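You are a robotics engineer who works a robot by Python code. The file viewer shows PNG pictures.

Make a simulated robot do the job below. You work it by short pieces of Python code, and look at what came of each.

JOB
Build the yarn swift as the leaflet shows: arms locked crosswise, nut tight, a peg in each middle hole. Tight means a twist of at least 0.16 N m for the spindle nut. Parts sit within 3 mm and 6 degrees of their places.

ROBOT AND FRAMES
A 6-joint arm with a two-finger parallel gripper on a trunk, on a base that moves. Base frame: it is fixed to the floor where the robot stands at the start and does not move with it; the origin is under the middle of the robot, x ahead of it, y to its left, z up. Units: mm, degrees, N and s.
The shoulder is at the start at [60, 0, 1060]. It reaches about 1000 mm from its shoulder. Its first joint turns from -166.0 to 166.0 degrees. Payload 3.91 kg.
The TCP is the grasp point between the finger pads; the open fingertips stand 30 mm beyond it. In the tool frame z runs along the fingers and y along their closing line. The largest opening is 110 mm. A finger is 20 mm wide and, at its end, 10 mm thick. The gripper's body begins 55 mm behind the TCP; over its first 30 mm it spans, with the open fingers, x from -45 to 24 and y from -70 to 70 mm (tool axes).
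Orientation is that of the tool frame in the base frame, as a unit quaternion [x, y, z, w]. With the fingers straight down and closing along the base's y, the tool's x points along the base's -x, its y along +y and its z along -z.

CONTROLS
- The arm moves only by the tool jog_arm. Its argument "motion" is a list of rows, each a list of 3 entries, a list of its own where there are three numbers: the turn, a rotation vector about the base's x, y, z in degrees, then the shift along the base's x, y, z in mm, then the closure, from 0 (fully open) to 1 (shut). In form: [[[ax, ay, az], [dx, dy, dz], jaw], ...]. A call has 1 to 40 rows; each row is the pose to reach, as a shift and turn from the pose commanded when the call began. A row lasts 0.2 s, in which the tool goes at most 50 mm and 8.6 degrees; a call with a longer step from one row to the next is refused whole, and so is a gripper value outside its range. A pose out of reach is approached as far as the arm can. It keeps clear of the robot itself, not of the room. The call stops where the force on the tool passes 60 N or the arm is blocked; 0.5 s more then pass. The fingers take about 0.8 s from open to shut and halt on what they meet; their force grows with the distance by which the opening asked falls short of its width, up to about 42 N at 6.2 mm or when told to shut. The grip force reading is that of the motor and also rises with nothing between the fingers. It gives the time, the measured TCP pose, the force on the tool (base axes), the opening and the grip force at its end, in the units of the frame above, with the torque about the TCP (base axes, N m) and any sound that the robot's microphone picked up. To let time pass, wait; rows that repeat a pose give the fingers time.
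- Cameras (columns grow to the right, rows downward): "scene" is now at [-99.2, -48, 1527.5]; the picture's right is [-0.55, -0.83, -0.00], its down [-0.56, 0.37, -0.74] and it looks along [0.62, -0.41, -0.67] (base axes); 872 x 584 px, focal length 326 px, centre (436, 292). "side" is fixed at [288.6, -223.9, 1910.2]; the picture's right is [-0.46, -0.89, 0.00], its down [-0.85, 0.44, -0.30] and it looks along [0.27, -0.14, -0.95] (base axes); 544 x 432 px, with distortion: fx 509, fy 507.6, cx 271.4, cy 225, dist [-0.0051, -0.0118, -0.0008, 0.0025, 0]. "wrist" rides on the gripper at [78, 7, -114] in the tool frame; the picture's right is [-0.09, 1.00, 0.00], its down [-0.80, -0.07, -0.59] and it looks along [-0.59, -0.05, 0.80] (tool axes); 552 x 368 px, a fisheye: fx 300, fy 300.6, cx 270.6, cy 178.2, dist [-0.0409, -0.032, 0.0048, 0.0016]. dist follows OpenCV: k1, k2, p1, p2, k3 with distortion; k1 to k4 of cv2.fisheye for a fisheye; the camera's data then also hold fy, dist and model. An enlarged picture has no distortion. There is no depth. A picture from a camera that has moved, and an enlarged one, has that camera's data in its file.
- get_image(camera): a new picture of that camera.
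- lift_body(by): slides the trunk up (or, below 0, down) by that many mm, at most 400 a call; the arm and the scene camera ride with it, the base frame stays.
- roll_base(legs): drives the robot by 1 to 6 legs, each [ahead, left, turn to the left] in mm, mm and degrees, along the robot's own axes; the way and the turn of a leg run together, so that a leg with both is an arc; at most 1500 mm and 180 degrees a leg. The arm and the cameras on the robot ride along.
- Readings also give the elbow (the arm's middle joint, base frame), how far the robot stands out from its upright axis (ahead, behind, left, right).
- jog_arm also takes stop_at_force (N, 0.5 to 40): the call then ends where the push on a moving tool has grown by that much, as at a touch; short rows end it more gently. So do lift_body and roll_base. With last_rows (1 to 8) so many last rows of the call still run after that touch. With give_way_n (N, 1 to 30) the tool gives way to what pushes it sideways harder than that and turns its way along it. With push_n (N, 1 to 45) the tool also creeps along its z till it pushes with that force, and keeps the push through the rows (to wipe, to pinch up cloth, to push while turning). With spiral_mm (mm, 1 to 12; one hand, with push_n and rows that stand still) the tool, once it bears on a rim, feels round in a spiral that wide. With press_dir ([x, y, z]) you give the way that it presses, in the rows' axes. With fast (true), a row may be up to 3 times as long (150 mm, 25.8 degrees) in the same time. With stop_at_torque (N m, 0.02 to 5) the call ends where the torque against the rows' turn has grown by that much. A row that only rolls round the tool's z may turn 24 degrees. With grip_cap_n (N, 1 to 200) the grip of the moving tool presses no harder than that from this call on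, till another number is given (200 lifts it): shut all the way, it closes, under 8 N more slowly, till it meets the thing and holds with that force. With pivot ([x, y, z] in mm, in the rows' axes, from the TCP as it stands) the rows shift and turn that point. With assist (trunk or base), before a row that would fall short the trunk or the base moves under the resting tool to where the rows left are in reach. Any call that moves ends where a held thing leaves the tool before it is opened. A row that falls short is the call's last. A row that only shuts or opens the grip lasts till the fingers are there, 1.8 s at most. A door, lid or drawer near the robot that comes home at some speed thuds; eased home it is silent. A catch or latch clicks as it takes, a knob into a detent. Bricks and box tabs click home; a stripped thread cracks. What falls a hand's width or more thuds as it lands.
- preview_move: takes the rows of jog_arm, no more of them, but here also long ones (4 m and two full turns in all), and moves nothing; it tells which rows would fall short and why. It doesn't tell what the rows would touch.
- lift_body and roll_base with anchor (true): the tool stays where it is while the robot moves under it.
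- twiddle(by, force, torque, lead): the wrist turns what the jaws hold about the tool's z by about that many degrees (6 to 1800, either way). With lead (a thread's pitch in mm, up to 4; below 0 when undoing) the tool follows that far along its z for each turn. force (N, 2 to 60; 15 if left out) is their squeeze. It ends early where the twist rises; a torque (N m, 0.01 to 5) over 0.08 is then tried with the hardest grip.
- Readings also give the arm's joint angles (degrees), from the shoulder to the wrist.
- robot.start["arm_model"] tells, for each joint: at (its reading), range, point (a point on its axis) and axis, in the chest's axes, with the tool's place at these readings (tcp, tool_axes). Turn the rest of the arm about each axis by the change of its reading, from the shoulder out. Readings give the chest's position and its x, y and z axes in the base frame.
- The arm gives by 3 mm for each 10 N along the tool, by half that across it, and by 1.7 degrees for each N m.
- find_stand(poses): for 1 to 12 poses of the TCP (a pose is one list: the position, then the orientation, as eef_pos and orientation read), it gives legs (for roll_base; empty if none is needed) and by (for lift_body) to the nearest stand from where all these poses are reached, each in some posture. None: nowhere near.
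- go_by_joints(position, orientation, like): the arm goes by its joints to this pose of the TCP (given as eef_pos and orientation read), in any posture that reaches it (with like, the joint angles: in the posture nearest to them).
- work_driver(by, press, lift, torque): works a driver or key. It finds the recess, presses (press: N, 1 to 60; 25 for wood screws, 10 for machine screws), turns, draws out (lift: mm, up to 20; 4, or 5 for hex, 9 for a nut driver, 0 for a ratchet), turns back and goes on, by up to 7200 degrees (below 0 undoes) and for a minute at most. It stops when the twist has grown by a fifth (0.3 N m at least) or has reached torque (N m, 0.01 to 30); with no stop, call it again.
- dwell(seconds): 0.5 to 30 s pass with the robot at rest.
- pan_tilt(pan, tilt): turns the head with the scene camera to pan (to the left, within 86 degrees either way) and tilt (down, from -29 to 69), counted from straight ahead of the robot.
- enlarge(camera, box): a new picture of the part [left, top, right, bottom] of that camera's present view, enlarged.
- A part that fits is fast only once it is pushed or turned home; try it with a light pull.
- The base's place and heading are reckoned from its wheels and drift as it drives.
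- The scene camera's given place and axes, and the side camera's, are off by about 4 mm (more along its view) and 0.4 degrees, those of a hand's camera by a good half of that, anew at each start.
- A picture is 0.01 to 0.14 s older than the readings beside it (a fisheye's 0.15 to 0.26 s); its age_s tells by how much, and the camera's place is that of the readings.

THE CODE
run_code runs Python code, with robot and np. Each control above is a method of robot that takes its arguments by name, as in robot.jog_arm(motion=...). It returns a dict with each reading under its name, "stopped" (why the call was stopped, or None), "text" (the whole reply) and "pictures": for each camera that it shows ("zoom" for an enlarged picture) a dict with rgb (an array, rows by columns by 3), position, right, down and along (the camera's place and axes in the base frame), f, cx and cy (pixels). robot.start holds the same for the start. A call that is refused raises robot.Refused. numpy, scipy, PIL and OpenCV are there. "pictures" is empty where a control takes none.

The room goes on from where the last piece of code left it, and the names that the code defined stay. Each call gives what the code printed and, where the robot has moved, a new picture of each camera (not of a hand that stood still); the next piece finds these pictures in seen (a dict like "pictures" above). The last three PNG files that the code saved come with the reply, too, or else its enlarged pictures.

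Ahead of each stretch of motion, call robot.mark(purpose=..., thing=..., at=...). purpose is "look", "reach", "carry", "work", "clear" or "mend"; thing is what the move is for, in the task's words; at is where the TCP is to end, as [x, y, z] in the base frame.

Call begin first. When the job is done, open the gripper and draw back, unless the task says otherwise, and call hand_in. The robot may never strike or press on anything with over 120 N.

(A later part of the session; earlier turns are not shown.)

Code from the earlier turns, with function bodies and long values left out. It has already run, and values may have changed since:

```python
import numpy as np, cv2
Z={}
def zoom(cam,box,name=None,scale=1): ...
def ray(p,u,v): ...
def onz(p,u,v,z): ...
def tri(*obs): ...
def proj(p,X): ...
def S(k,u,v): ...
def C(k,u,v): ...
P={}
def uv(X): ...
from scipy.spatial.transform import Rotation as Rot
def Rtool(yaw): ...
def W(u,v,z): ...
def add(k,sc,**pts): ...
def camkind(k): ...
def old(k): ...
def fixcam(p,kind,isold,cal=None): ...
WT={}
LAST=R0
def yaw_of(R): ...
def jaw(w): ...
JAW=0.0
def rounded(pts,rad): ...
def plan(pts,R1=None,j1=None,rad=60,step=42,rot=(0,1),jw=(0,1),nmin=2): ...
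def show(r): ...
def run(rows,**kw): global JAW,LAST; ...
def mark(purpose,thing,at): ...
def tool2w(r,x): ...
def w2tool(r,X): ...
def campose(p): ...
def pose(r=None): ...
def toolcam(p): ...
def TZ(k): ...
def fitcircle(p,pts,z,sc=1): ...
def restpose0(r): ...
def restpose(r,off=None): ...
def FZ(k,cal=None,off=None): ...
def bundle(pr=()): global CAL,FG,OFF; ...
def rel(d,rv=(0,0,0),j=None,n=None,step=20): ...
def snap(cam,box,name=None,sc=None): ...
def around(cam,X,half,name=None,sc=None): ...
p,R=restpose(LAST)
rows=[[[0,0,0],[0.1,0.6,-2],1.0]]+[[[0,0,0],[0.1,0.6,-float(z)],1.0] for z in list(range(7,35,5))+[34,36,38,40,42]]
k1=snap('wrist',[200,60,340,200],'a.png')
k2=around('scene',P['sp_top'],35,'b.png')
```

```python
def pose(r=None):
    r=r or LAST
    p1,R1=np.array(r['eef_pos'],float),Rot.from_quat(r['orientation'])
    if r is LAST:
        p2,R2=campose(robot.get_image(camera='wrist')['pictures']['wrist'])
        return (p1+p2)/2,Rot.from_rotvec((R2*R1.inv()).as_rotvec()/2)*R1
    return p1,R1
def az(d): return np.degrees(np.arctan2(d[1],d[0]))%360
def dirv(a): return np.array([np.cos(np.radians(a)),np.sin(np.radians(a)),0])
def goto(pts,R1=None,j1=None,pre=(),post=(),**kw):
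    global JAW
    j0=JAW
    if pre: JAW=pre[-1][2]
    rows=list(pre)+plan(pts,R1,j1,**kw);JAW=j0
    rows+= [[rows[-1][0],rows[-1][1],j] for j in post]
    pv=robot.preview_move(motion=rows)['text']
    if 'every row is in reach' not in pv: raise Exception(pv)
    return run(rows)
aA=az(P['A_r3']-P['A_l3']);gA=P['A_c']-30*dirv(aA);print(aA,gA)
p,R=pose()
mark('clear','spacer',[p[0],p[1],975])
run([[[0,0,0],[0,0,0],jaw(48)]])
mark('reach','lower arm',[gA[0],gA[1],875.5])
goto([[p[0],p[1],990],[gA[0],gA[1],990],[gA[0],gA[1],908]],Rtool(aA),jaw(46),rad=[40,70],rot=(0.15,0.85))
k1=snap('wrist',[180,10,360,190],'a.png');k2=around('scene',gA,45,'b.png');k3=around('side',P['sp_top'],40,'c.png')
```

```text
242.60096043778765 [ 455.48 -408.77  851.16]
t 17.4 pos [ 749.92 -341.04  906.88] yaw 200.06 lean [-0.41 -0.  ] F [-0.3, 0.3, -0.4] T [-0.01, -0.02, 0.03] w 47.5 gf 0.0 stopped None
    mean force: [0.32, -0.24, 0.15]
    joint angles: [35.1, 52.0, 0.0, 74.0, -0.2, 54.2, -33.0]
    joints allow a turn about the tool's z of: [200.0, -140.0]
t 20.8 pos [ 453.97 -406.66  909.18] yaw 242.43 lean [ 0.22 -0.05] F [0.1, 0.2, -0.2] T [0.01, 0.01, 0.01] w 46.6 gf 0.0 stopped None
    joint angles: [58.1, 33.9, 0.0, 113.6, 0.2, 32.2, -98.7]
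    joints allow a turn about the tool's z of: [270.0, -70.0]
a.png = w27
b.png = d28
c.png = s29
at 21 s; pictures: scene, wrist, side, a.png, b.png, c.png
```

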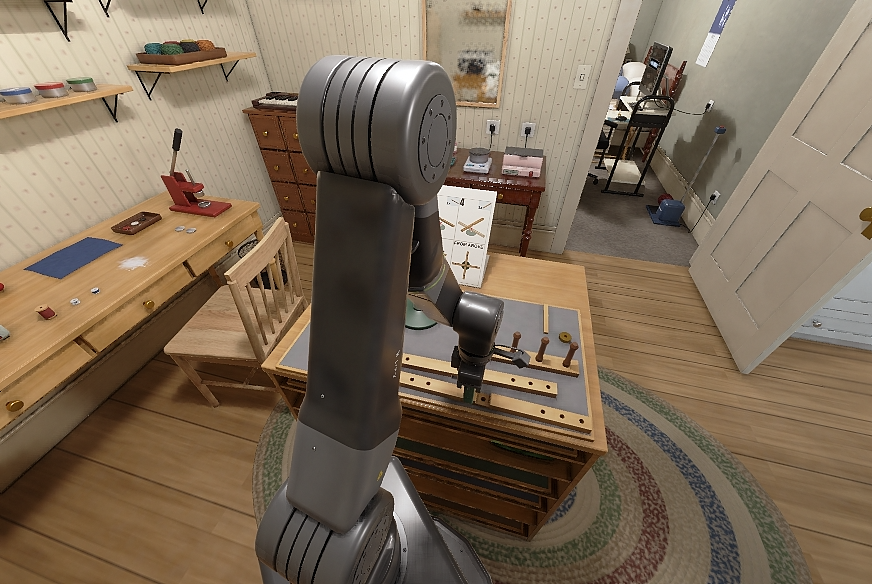

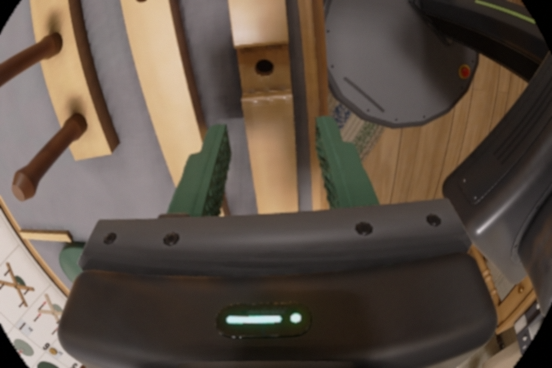

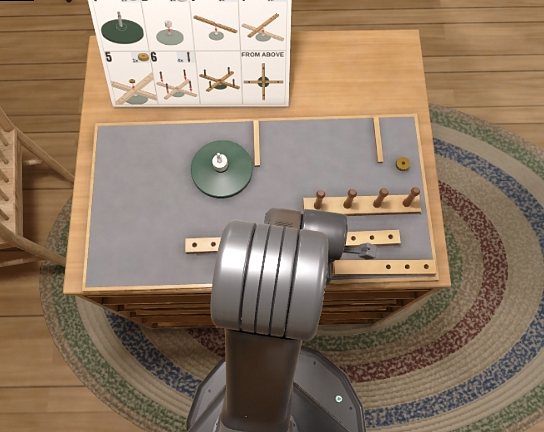

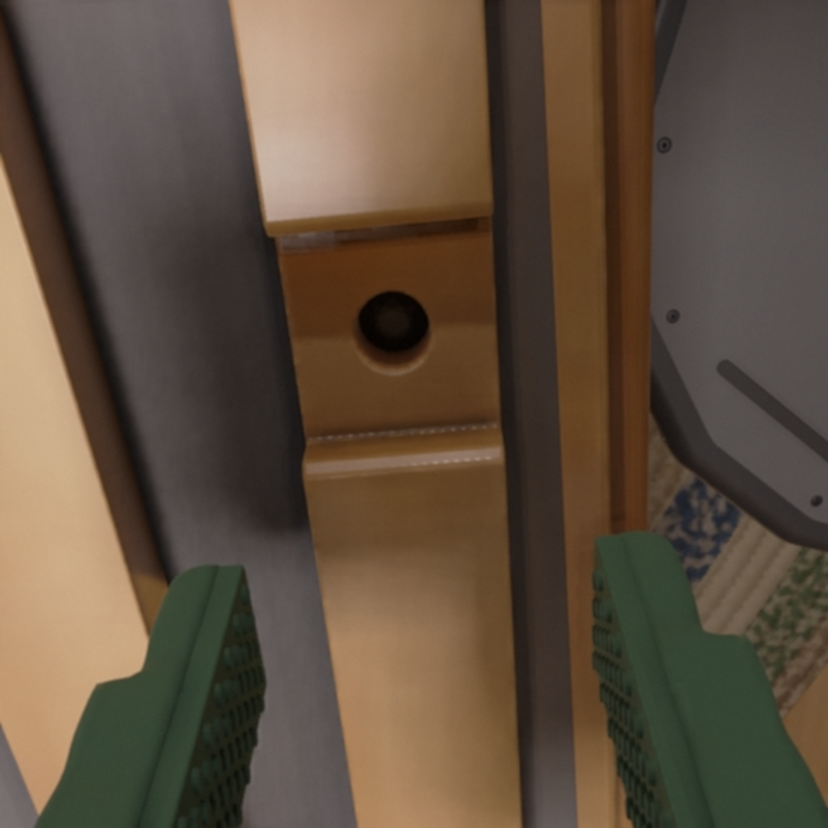

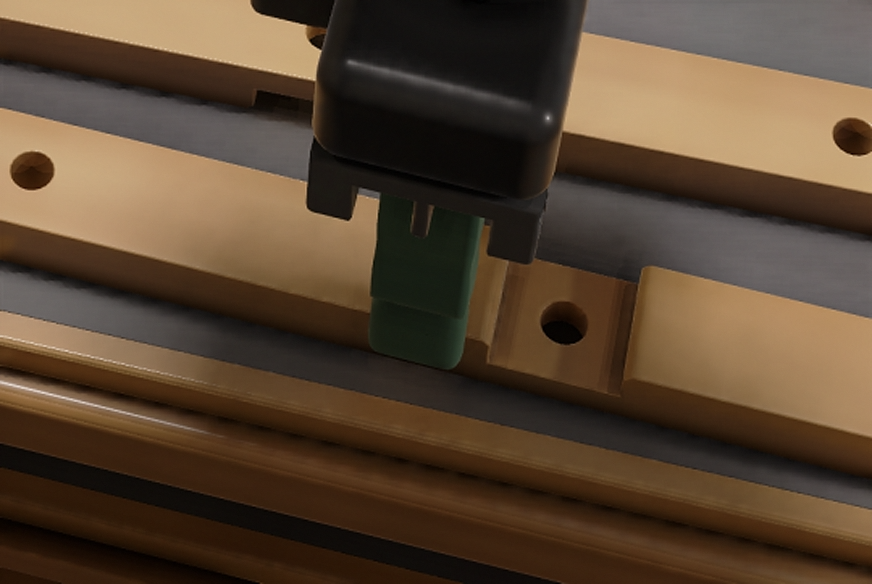

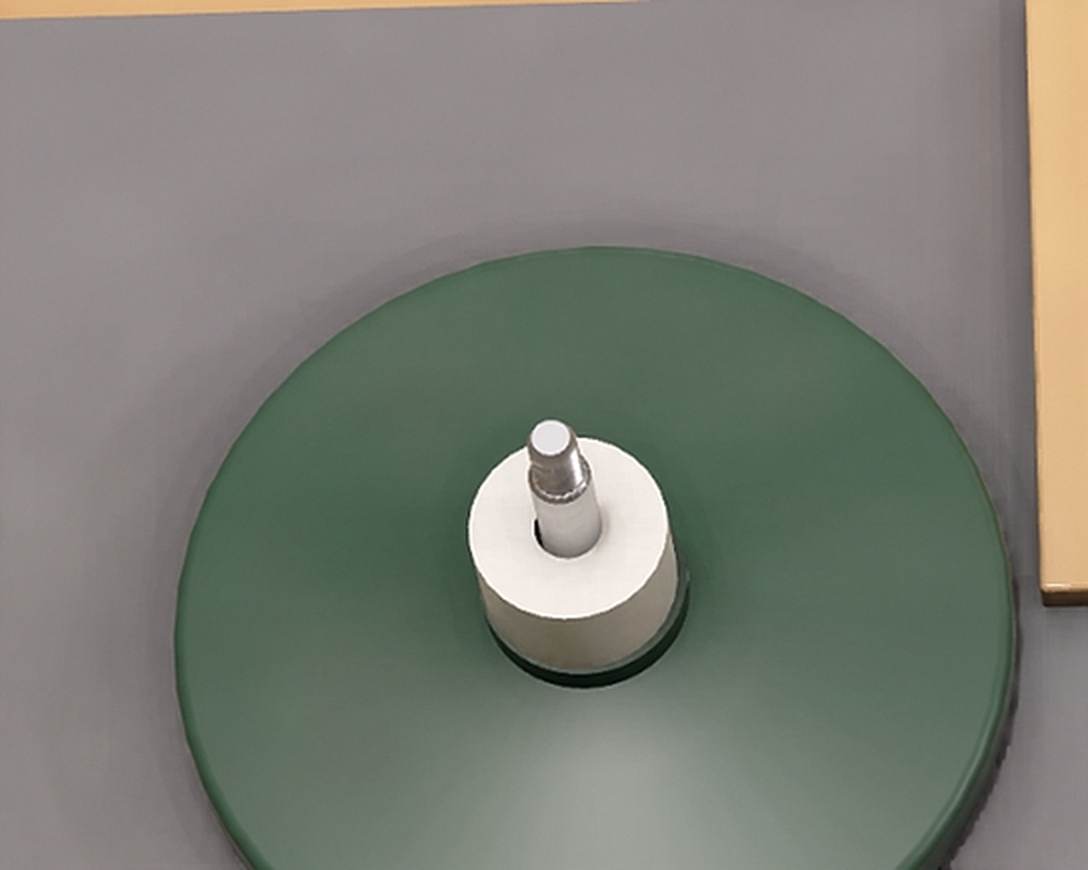

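```python
add(k1,1.5,A_c=(393.5,333));add(k2,1,A_c=(564.5,322.5),A_l1=(32,170));WT[k1]=0.15
bundle(['sp_top','A_c','A_l1'])
def plane(p,a,b,sc):
    o,d1=ray(p,a[0]/sc,a[1]/sc);_,d2=ray(p,b[0]/sc,b[1]/sc);n=np.cross(d1,d2);n/=np.linalg.norm(n);return n,n@o
def line2(pl1,pl2,near):
    d=np.cross(pl1[0],pl2[0]);d/=np.linalg.norm(d)
    return np.linalg.solve(np.array([pl1[0],pl2[0],d]),[pl1[1],pl2[1],d@near]),d
X,d=line2(plane(FZ(k1),(541,0),(577,828),1.5),plane(FZ(k2),(0,311),(872,510),1),gA);print('rim',X,uv(X),d)
p,R=restpose(LAST);print(p,R.inv().apply(P['A_c']-p))
zt=p[2]-859.8
for a in [(229,0),(266,222),(306,478),(356,828),(486,0),(492,203),(504,462),(521,828)]: print(onz(TZ(k1),a[0]/1.5,a[1]/1.5,zt))
print('tip now',onz(FZ(k3),550/2,438/2,P['sp_top'][2]))
```

```text
{'side': array([-0.77,  3.26,  2.38, -0.2 ,  0.02, -0.07]), 'scene': array([-2.32, -0.06,  3.93,  0.26,  0.09, -0.02]), 'wrist': array([-1.29, -0.15, -1.59, -0.15,  0.01, -0.13]), 'odo': array([ 0.52, -0.42, -0.23])} [ 9.55  0.93 29.98]
{0.0: array([ 0.02, -0.53,  0.09, -0.03, -0.  ,  0.01]), 2.0: array([-0.3 ,  1.1 ,  0.59,  0.06,  0.04,  0.05]), 5.6: array([-0.03,  0.52, -0.3 , -0.02,  0.01, -0.03]), 7.9: array([ 0.25, -0.71,  0.02, -0.  , -0.  , -0.  ]), 10.9: array([-0.52, -0.14,  0.24,  0.02, -0.01, -0.04]), 11.9: array([ 0.17,  0.01, -0.51,  0.  , -0.02,  0.  ]), 20.8: array([ 0.28, -0.37, -0.02, -0.  , -0.  ,  0.  ])}
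c1 0.38; c2 0.18; c3 0.09; c4 0.1; c5 0.29; d1 0.15; d2 0.58; d22 0.26; d28 0.13; d4 0.13; d5 0.09; d6 0.33; d8 0.3; d9 0.25; s1 0.17; s2 0.29; s3 0.08; s4 0.22; s5 0.06; s6 0.1; w0 0.62; w1 0.2; w10 0.16; w2 0.11; w21 0.05; w27 0.02; w3 0.67; w4 0.44; w5 0.34; w7 0.18; w8 0.1; w9 0.05; 
worst [('peg4', 'c1', [0.6, 0.0]), ('Fmm', 'd2', [-0.2, -0.9])]
sp_top [ 750.61 -340.41  925.88] [-18.77 823.98 925.88]
A_c [ 441.49 -435.29  851.25] [200.78 586.58 851.25]
A_l1 [ 500.98 -320.1   860.72] [ 71.18 590.24 860.72]
rim [ 432.89 -397.83  842.18] [170.75 562.59 842.18] [ 0.44  0.9  -0.  ]
[ 454.25 -407.03  909.16] [31.02 -1.54 57.88]
[ 73.08 -16.76  49.36]
[ 48.84 -16.37  49.36]
[ 13.68 -16.21  49.36]
[-53.76 -16.75  49.36]
[70.44 13.53 49.36]
[48.53 13.19 49.36]
[13.59 13.27 49.36]
[-56.39  13.46  49.36]
tip now [ 750.47 -340.34  925.88]
at 21 s; pictures: none, as the robot has not moved
```

```python
rows=rel([1.4,-0.75,-33],j=jaw(42));rows.append([rows[-1][0],rows[-1][1],1.0])
r=run(rows)
k1=snap('wrist',[190,10,350,170],'a.png');print(pose()[0])
assert 26<r['gripper_width']<32
```

```text
t 22.8 pos [ 454.78 -408.52  874.87] yaw 242.43 lean [0.14 0.12] F [0.5, 0.4, 2.3] T [0.25, -0.15, 0.03] w 29.7 gf 42.8 stopped None
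    joint angles: [58.3, 39.3, 0.0, 113.8, 0.3, 26.8, -98.9]
    joints allow a turn about the tool's z of: [270.0, -70.0]
a.png = w30
[ 454.78 -408.52  874.87]
at 23 s; pictures: scene, wrist, side, a.png
```

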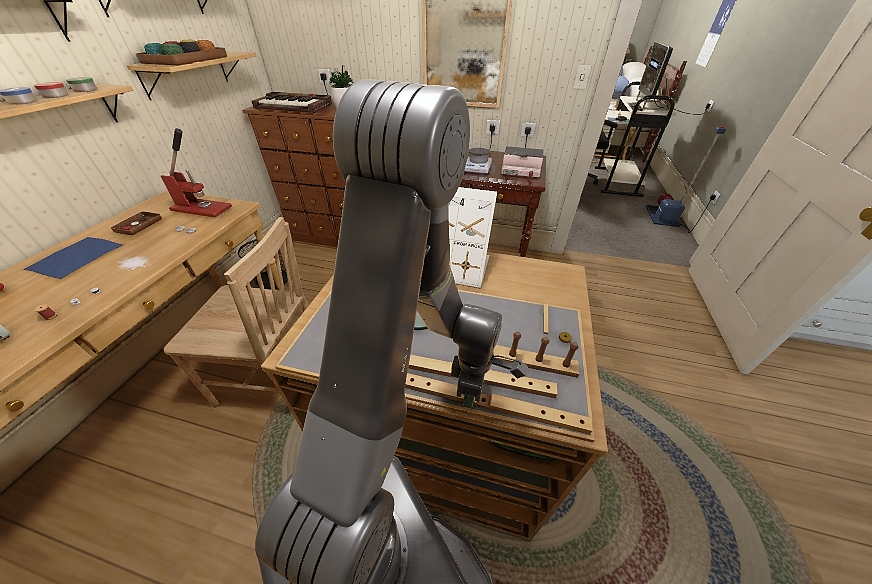

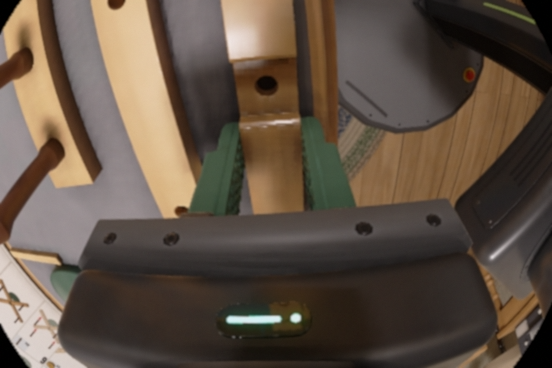

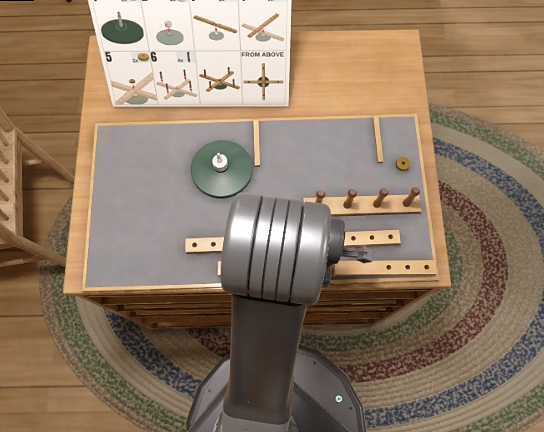

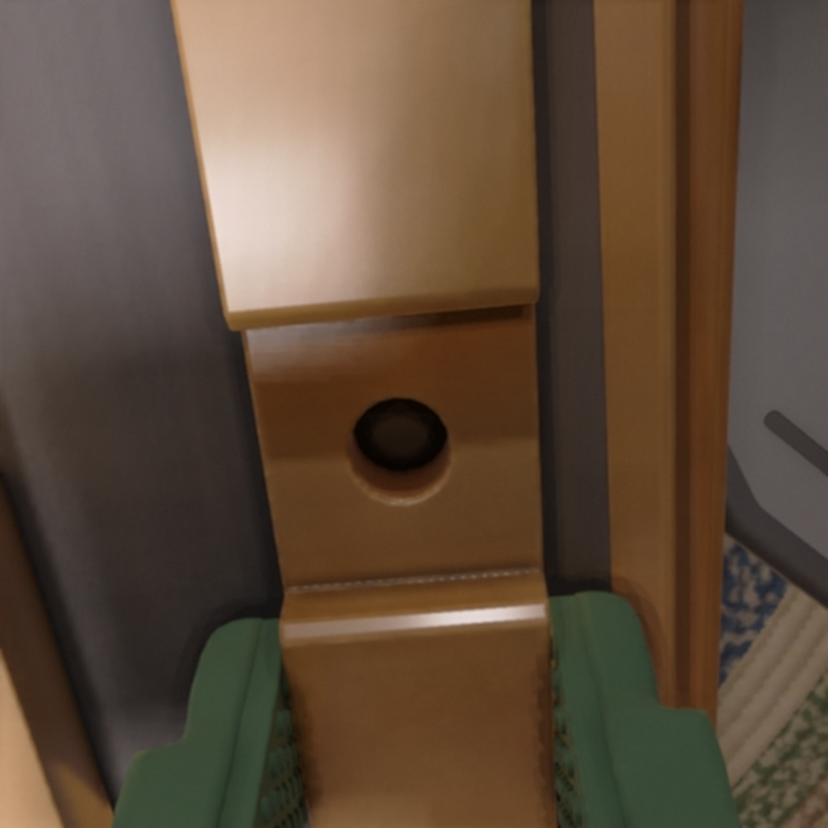

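```python
p,R=pose();zt=p[2]-851.0
hA=onz(TZ(k1),400/1.5,451/1.5,zt);print('hole in tool',hA);kA0=k1
t=P['sp_top'];YA=287.3;R1=Rtool(YA)
tg=t-R1.apply([hA[0],hA[1],0]);zh=t[2]+7+hA[2]+9
mark('carry','lower arm',[tg[0],tg[1],892.5+hA[2]+9])
goto([[p[0],p[1],1005],[tg[0],tg[1],1005],[tg[0],tg[1],zh]],R1,1.0,rad=[35,40],rot=(0.28,0.88),step=36)
k1=snap('wrist',[190,10,350,170],'a.png');k2=around('scene',P['sp_top'],35,'b.png');print(pose()[0],tg,zh)
```

```text
hole in tool [31.2   0.05 23.87]
t 26.7 pos [ 742.78 -311.97  965.55] yaw 287.28 lean [0.06 0.21] F [0.2, 0.0, -1.7] T [0.02, 0.0, -0.01] w 29.7 gf 41.4 stopped None
    joint angles: [32.4, 45.1, 0.0, 75.6, 0.2, 59.2, -117.9]
    joints allow a turn about the tool's z of: [290.0, -50.0]
a.png = w31
b.png = d32
[ 742.78 -311.97  965.55] [ 741.38 -310.61  925.88] 965.7505205179694
at 27 s; pictures: scene, wrist, side, a.png, b.png
```

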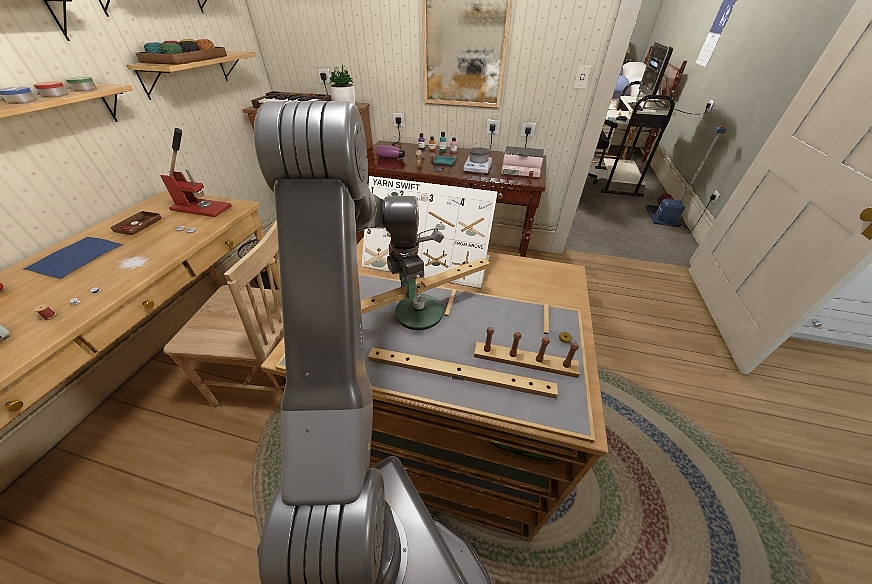

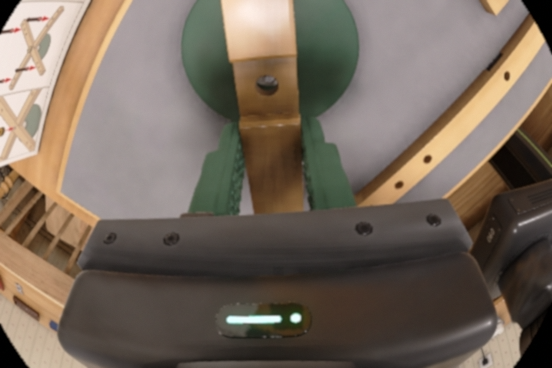

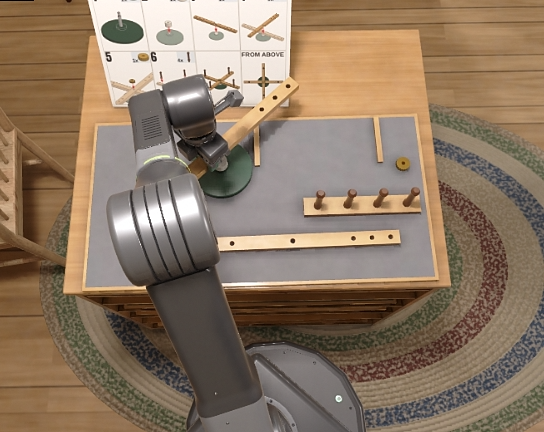

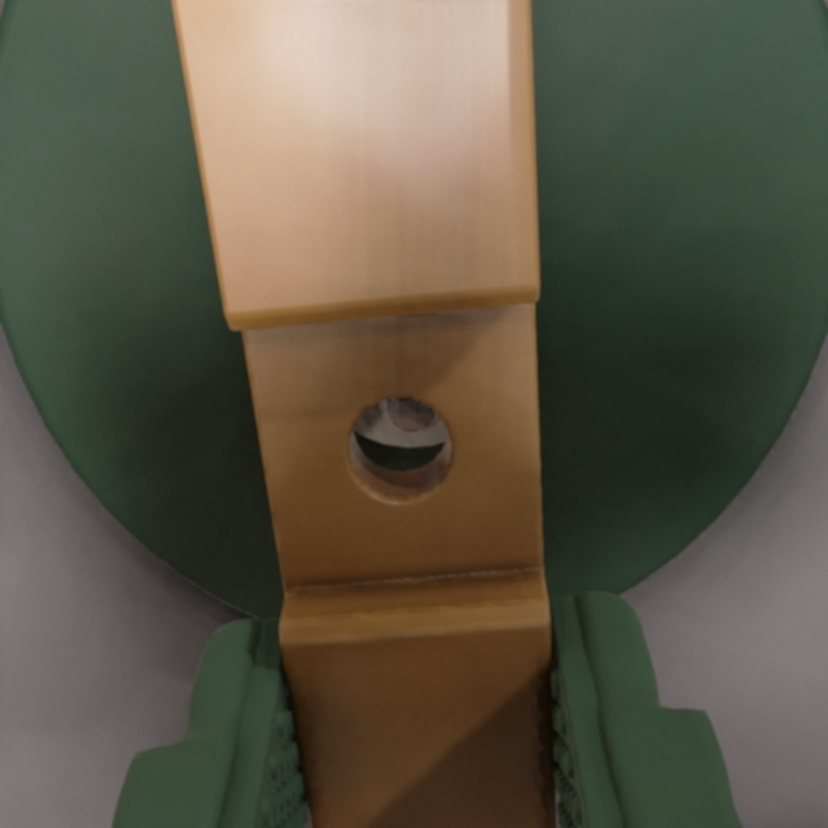

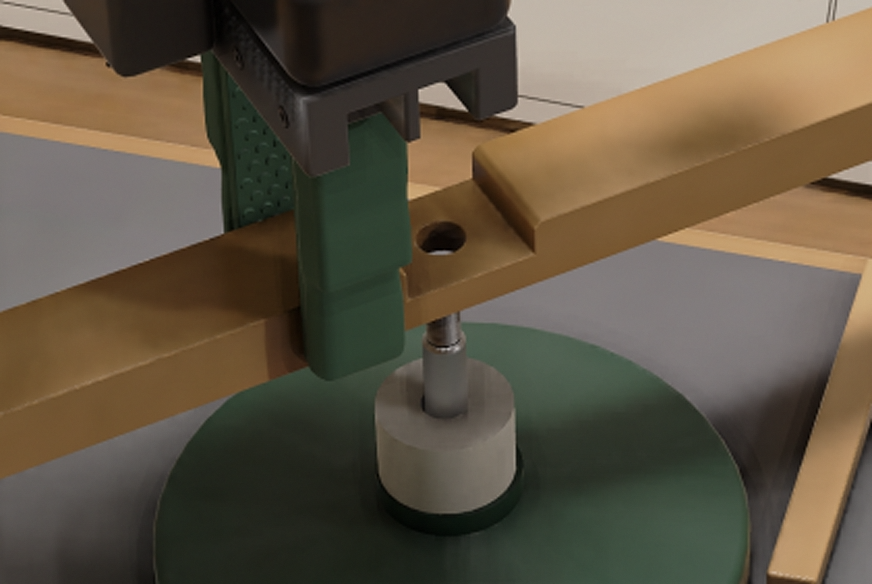

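```python
k3=snap('wrist',[241,59,291,109],'a.png')
k4=snap('side',[235,60,325,132],'b.png')
```

```text
a.png = w33
b.png = s34
at 27 s; pictures: a.png, b.png
```

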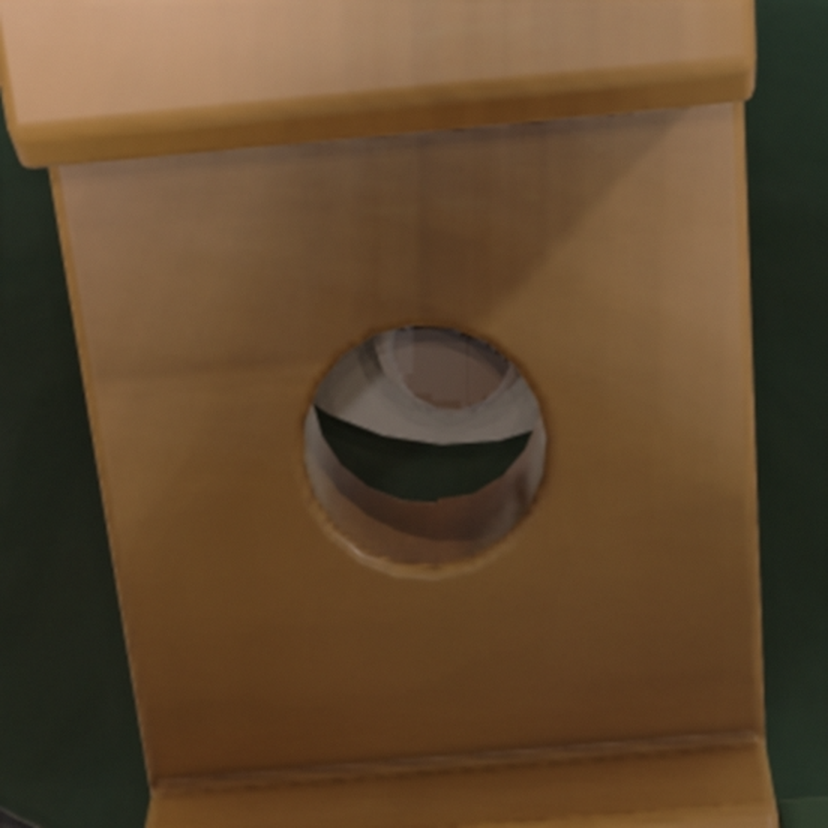

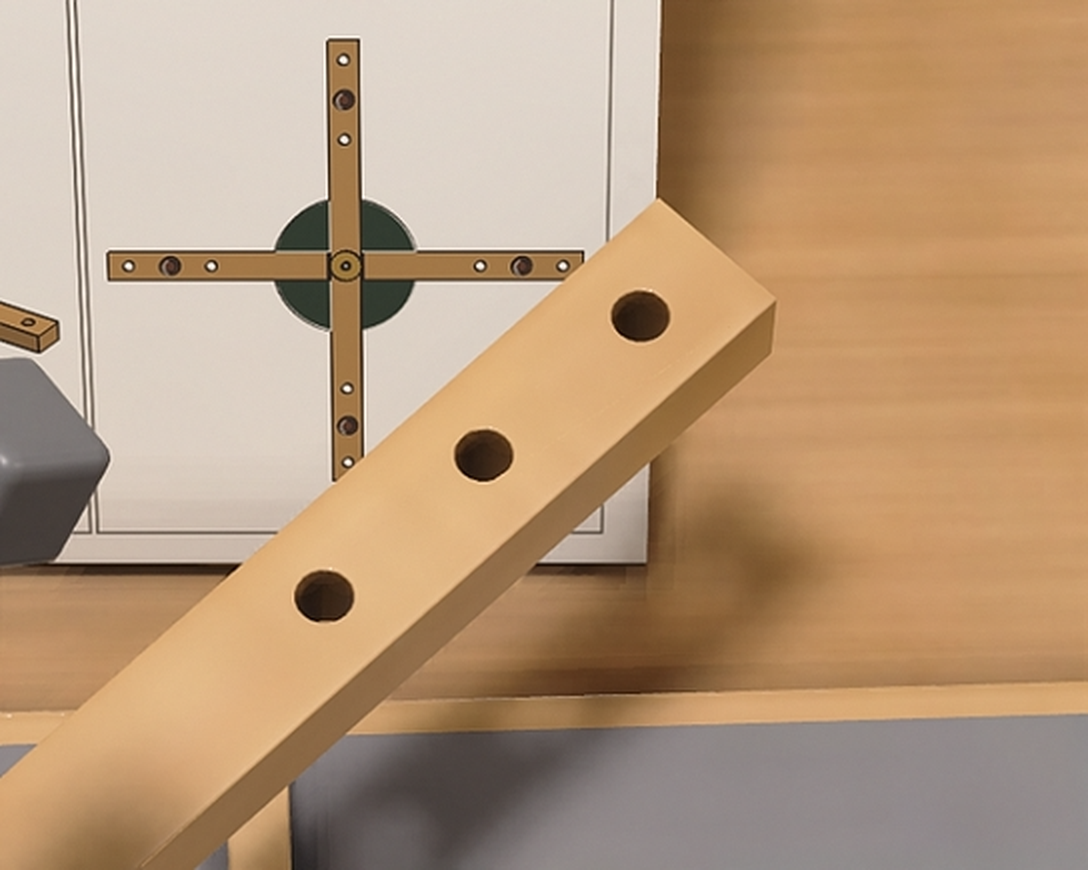

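```python
add(k3,1.5,T_A=(426.5,450),sp_top=(455,357));add(k2,1,T_A=(441.5,238));WT[k3]=0.12
bundle(['sp_top','T_A'])
p,R=restpose(LAST);h=p+R.apply(P['T_A']);print('hole',h,'tip-hole',P['sp_top']-h)
print(onz(TZ(k3),426.5/1.5,450/1.5,23.9),onz(TZ(k3),455/1.5,357/1.5,p[2]-925.9))
print(fitcircle(TZ(k3),[(305,449),(548,445),(426,326),(426,572)],23.9,1.5))
for a in [(640,316),(484,455),(324,596)]:
    X=onz(FZ(k4),a[0]/2,a[1]/2,h[2]+9);print(X,np.linalg.norm((X-h)[:2]),az(X-h))
```

```text
{'side': array([-0.74,  3.29,  2.65, -0.19,  0.03, -0.06]), 'scene': array([-2.44, -0.01,  4.18,  0.27,  0.11, -0.02]), 'wrist': array([-1.26, -0.16, -1.48, -0.15, -0.01, -0.13]), 'odo': array([ 0.64, -0.36, -0.23])} [ 9.54  0.92 29.98]
{0.0: array([ 0.  , -0.56,  0.08, -0.04,  0.  ,  0.01]), 2.0: array([-0.29,  1.01,  0.56,  0.07,  0.04,  0.05]), 5.6: array([-0.1 ,  0.48, -0.22, -0.02,  0.01, -0.02]), 7.9: array([ 0.25, -0.74,  0.02, -0.  , -0.  , -0.  ]), 10.9: array([-0.53, -0.28,  0.2 ,  0.02, -0.01, -0.04]), 11.9: array([ 0.16, -0.12, -0.52,  0.  , -0.02,  0.  ]), 20.8: array([ 0.31, -0.45, -0.03, -0.  , -0.  ,  0.  ]), 26.7: array([ 0.04,  0.51,  0.03,  0.01, -0.  ,  0.  ])}
c1 0.38; c2 0.16; c3 0.09; c4 0.1; c5 0.29; d1 0.15; d2 0.59; d22 0.27; d28 0.13; d32 0.3; d4 0.13; d5 0.09; d6 0.33; d8 0.3; d9 0.24; s1 0.17; s2 0.29; s3 0.08; s4 0.22; s5 0.06; s6 0.1; w0 0.63; w1 0.19; w10 0.16; w2 0.11; w21 0.05; w27 0.02; w3 0.67; w33 0.08; w4 0.44; w5 0.34; w7 0.18; w8 0.09; w9 0.06; 
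worst [('peg4', 'c1', [0.6, 0.0]), ('Fmm', 'd2', [-0.2, -0.9])]
sp_top [ 750.66 -340.6   925.77] [-18.62 824.11 925.77]
T_A [31.12  0.17 24.53] [-13.65  27.97  24.53]
hole [ 751.93 -341.13  940.94] tip-hole [ -1.27   0.53 -15.17]
[31.28  0.15 23.9 ] [30.37  1.32 39.68]
(array([31.19,  0.15]), np.float64(11.131154589882733), np.float64(0.05665187884305225))
[ 814.47 -540.7   949.94] 209.1418560387576 287.39883110894766
[ 802.42 -502.78  949.94] 169.34819693614494 287.343763142184
[ 790.52 -464.63  949.94] 129.3879127028775 287.351735439782
at 27 s; pictures: none, as the robot has not moved
```

```python
def down(dx,dy,depth,extra=4,first=3,force=7):
    zs=[first]+list(np.arange(first+5,depth-3,5))+list(np.arange(depth-2,depth+extra+0.1,2))
    return run([[[0,0,0],[float(dx),float(dy),-float(z)],JAW] for z in zs],stop_at_force=force)
down(-1.3,0.5,40,force=8)
k1=snap('wrist',[190,10,350,170],'a.png');k2=around('scene',P['sp_top'],35,'b.png');print(pose()[0])
```

```text
t 29.6 pos [ 741.31 -311.44  924.53] yaw 287.73 lean [0.43 0.3 ] F [2.4, 1.3, 0.6] T [0.04, -0.04, 0.08] w 29.7 gf 42.3 stopped stopped in row 11: the force on the tool changed by as much as was asked; the commanded pose now lies on the row's line, as far along as the tool got
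    joint angles: [32.5, 48.3, 0.0, 77.6, 0.3, 53.6, -118.5]
    joints allow a turn about the tool's z of: [290.0, -50.0]
    stopped in row 11: the force on the tool changed by as much as was asked; the commanded pose now lies on the row's line, as far along as the tool got
a.png = w35
b.png = d36
[ 741.31 -311.44  924.53]
at 30 s; pictures: scene, wrist, side, a.png, b.png
```

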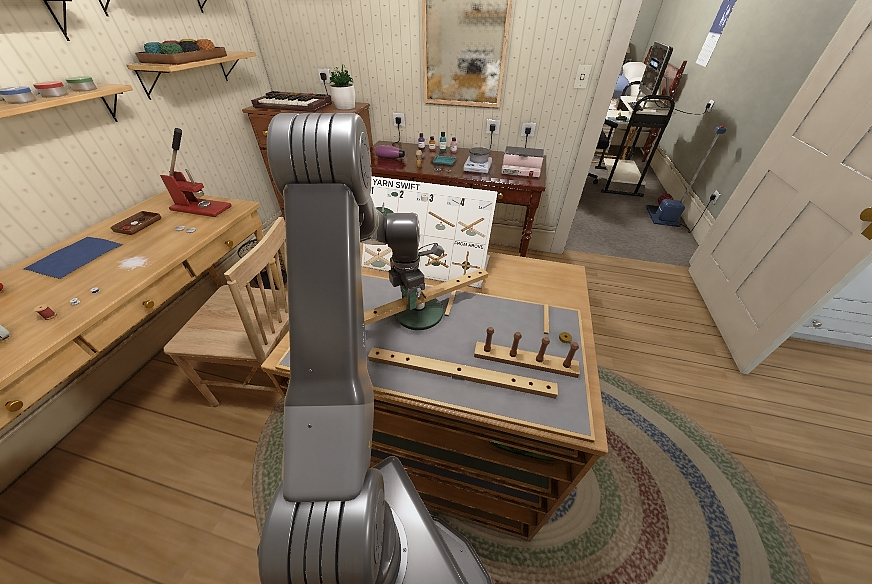

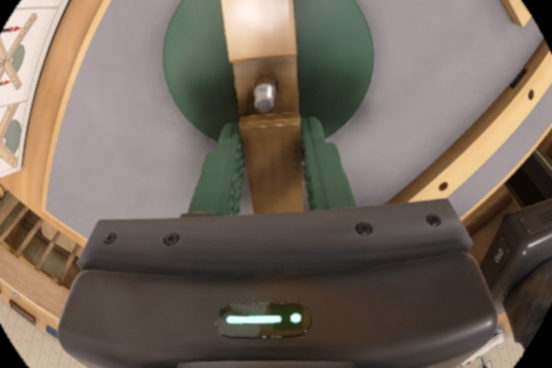

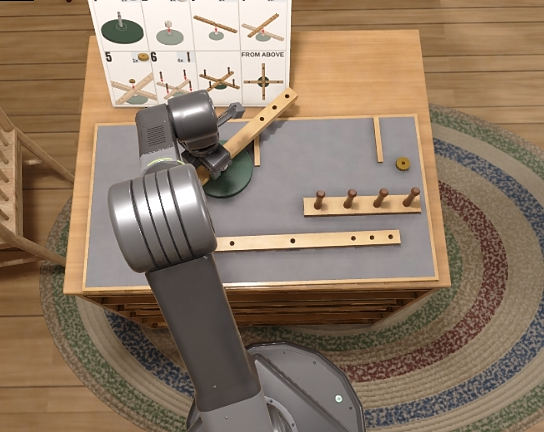

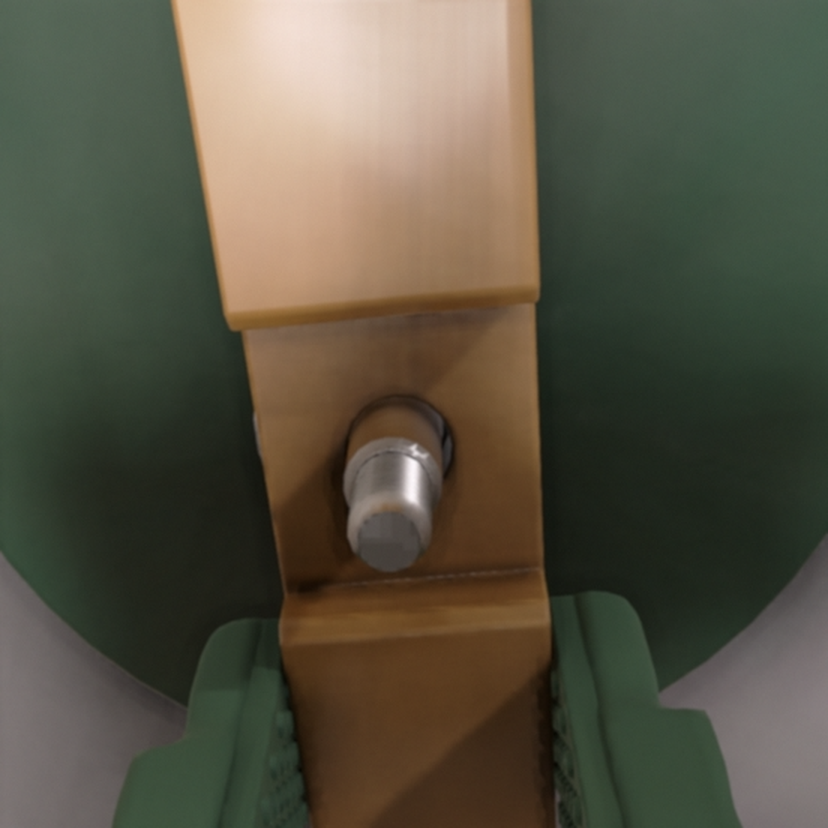

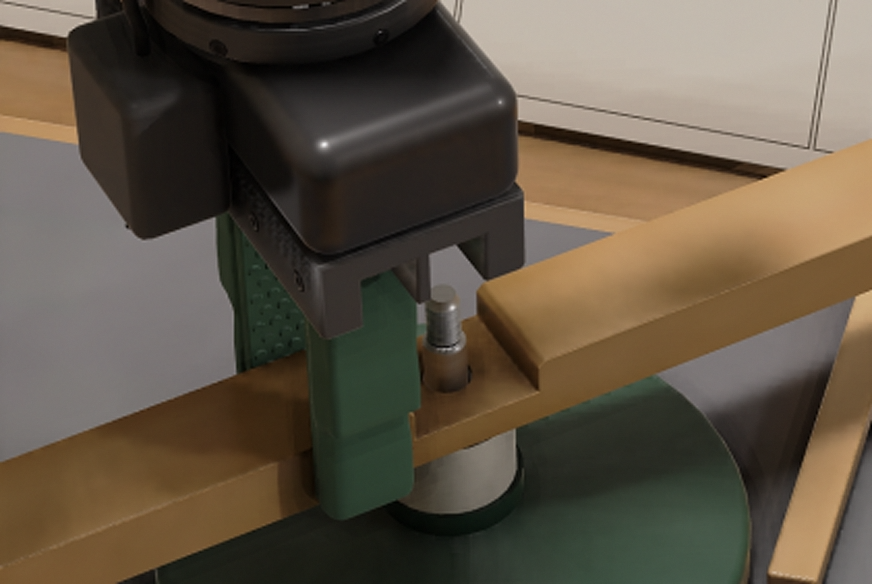

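```python
aB=az(P['B_r3']-P['B_l3']);gB=P['B_c']-32*dirv(aB);print(aB,gB)
p,R=pose()
mark('clear','lower arm',[p[0],p[1],985])
run([[[0,0,0],[0,0,0],jaw(48)]])
mark('reach','upper arm',[gB[0],gB[1],875.5])
goto([[p[0],p[1],995],[gB[0],gB[1],995],[gB[0],gB[1],905]],Rtool(aB),jaw(46),rad=[35,70],rot=(0.2,0.85))
k1=snap('wrist',[180,10,360,190],'a.png');k2=snap('side',[140,140,230,250],'b.png');k3=snap('side',[200,80,320,176],'c.png')
```

```text
244.77440724223572 [ 538.54 -371.06  860.39]
t 30.3 pos [ 739.38 -312.67  925.24] yaw 287.50 lean [-0.02 -0.05] F [-0.3, 0.5, -0.3] T [-0.03, 0.0, 0.01] w 47.8 gf 0.1 stopped None
    mean force: [1.87, 1.12, 0.1]
    joint angles: [32.4, 48.4, 0.0, 77.6, -0.1, 54.0, -118.0]
    joints allow a turn about the tool's z of: [290.0, -50.0]
t 33.5 pos [ 541.04 -368.89  904.27] yaw 244.94 lean [0.24 0.01] F [-0.4, -0.1, 0.4] T [-0.01, 0.01, 0.03] w 46.7 gf 0.1 stopped None
    joint angles: [46.3, 37.5, 0.0, 106.8, 0.1, 35.5, -89.3]
    joints allow a turn about the tool's z of: [260.0, -80.0]
a.png = w37
b.png = s38
c.png = s39
at 34 s; pictures: scene, wrist, side, a.png, b.png, c.png
```

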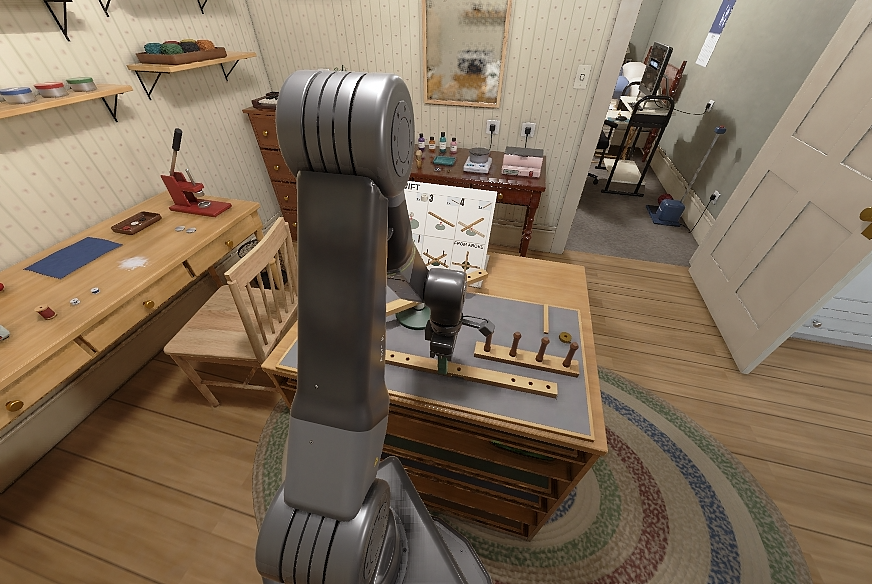

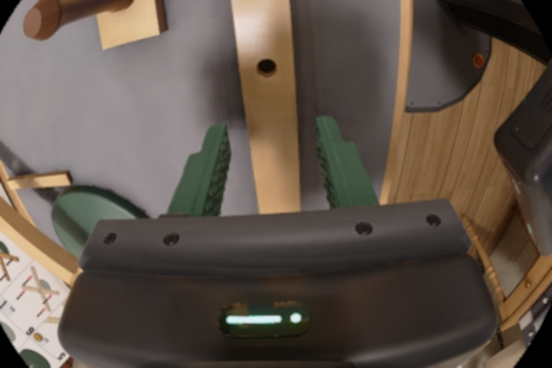

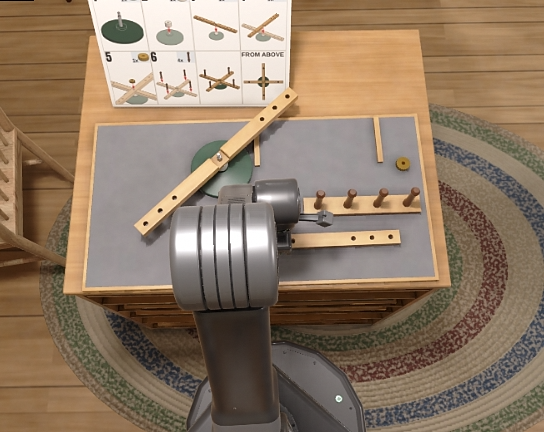

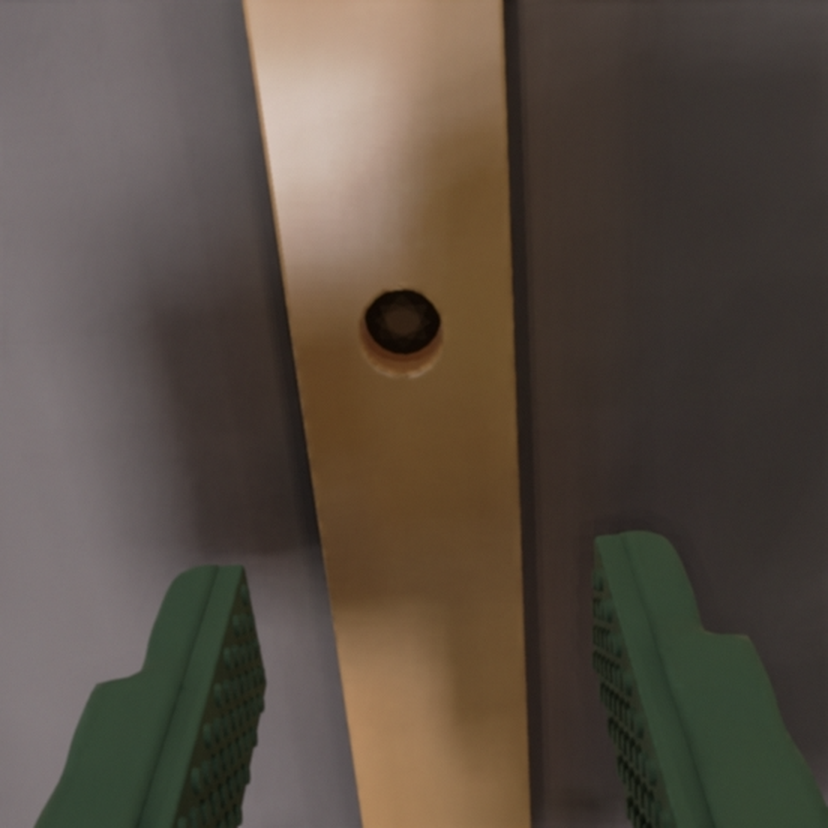

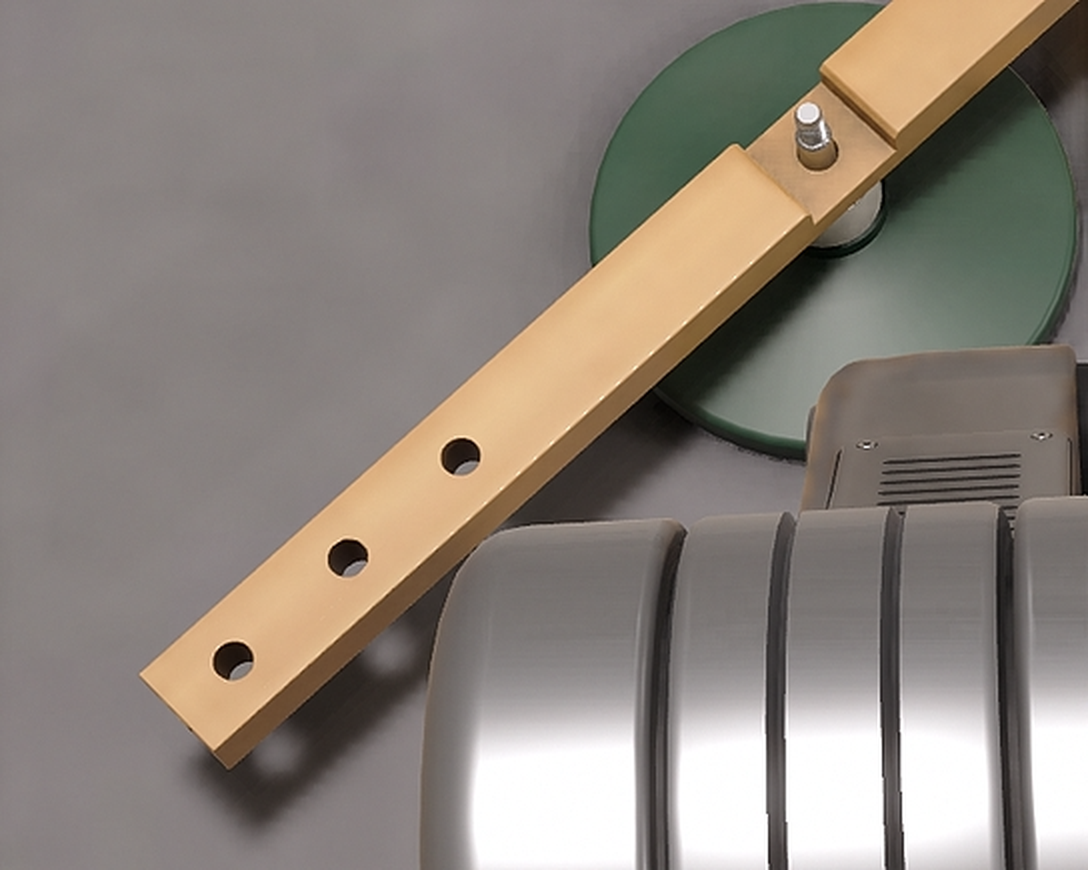

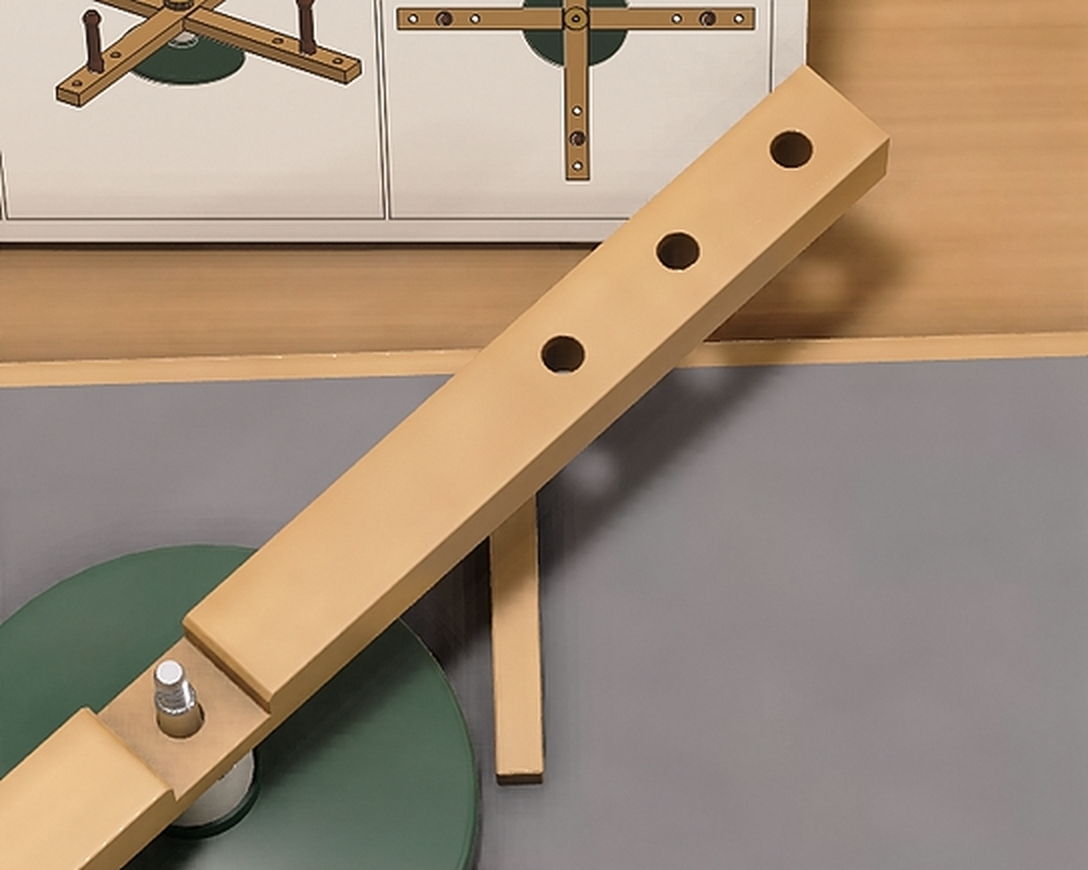

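```python
zA=910.3
a=onz(FZ(k2),233/2,661/2,zA);b=onz(FZ(k3),791/2,149/2,zA);print(a,b,(a+b)/2,np.linalg.norm(a-b),az(b-a));YA=az(b-a)
print('tip',onz(FZ(k3),169/2,671/2,925.8),onz(FZ(k2),808.5/2,113/2,925.8))
p,R=restpose(LAST);zt=p[2]-860.1
h=onz(TZ(k1),402/1.5,333/1.5,zt);print(h)
for a in [(243,0),(361,828),(503,0),(530,828)]: print(onz(TZ(k1),a[0]/1.5,a[1]/1.5,zt))
d=R.apply([h[0]-33,h[1],0]);d[2]=876-p[2];print(d)
rows=rel(d,j=jaw(42));rows.append([rows[-1][0],rows[-1][1],1.0])
r=run(rows)
k1=snap('wrist',[190,10,350,170],'a.png');print(pose()[0])
```

```text
[ 686.51 -141.18  910.3 ] [ 813.91 -540.18  910.3 ] [ 750.21 -340.68  910.3 ] 418.84976026450124 287.7075797070549
tip [ 750.84 -340.68  925.8 ] [ 750.38 -340.66  925.8 ]
[34.69  0.19 44.17]
[ 73.07 -14.44  44.17]
[-49.64 -15.17  44.17]
[70.48 15.22 44.17]
[-52.24  14.77  44.17]
[ -0.89  -1.45 -28.27]
t 34.8 pos [ 538.05 -371.76  876.38] yaw 244.54 lean [-0.01  0.12] F [0.3, -1.2, -0.5] T [-0.04, 0.0, 0.02] w 29.4 gf 42.1 stopped None
    joint angles: [46.8, 41.5, 0.0, 107.0, 0.3, 31.5, -89.7]
    joints allow a turn about the tool's z of: [260.0, -80.0]
a.png = w40
[ 538.05 -371.76  876.38]
at 35 s; pictures: scene, wrist, side, a.png
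```

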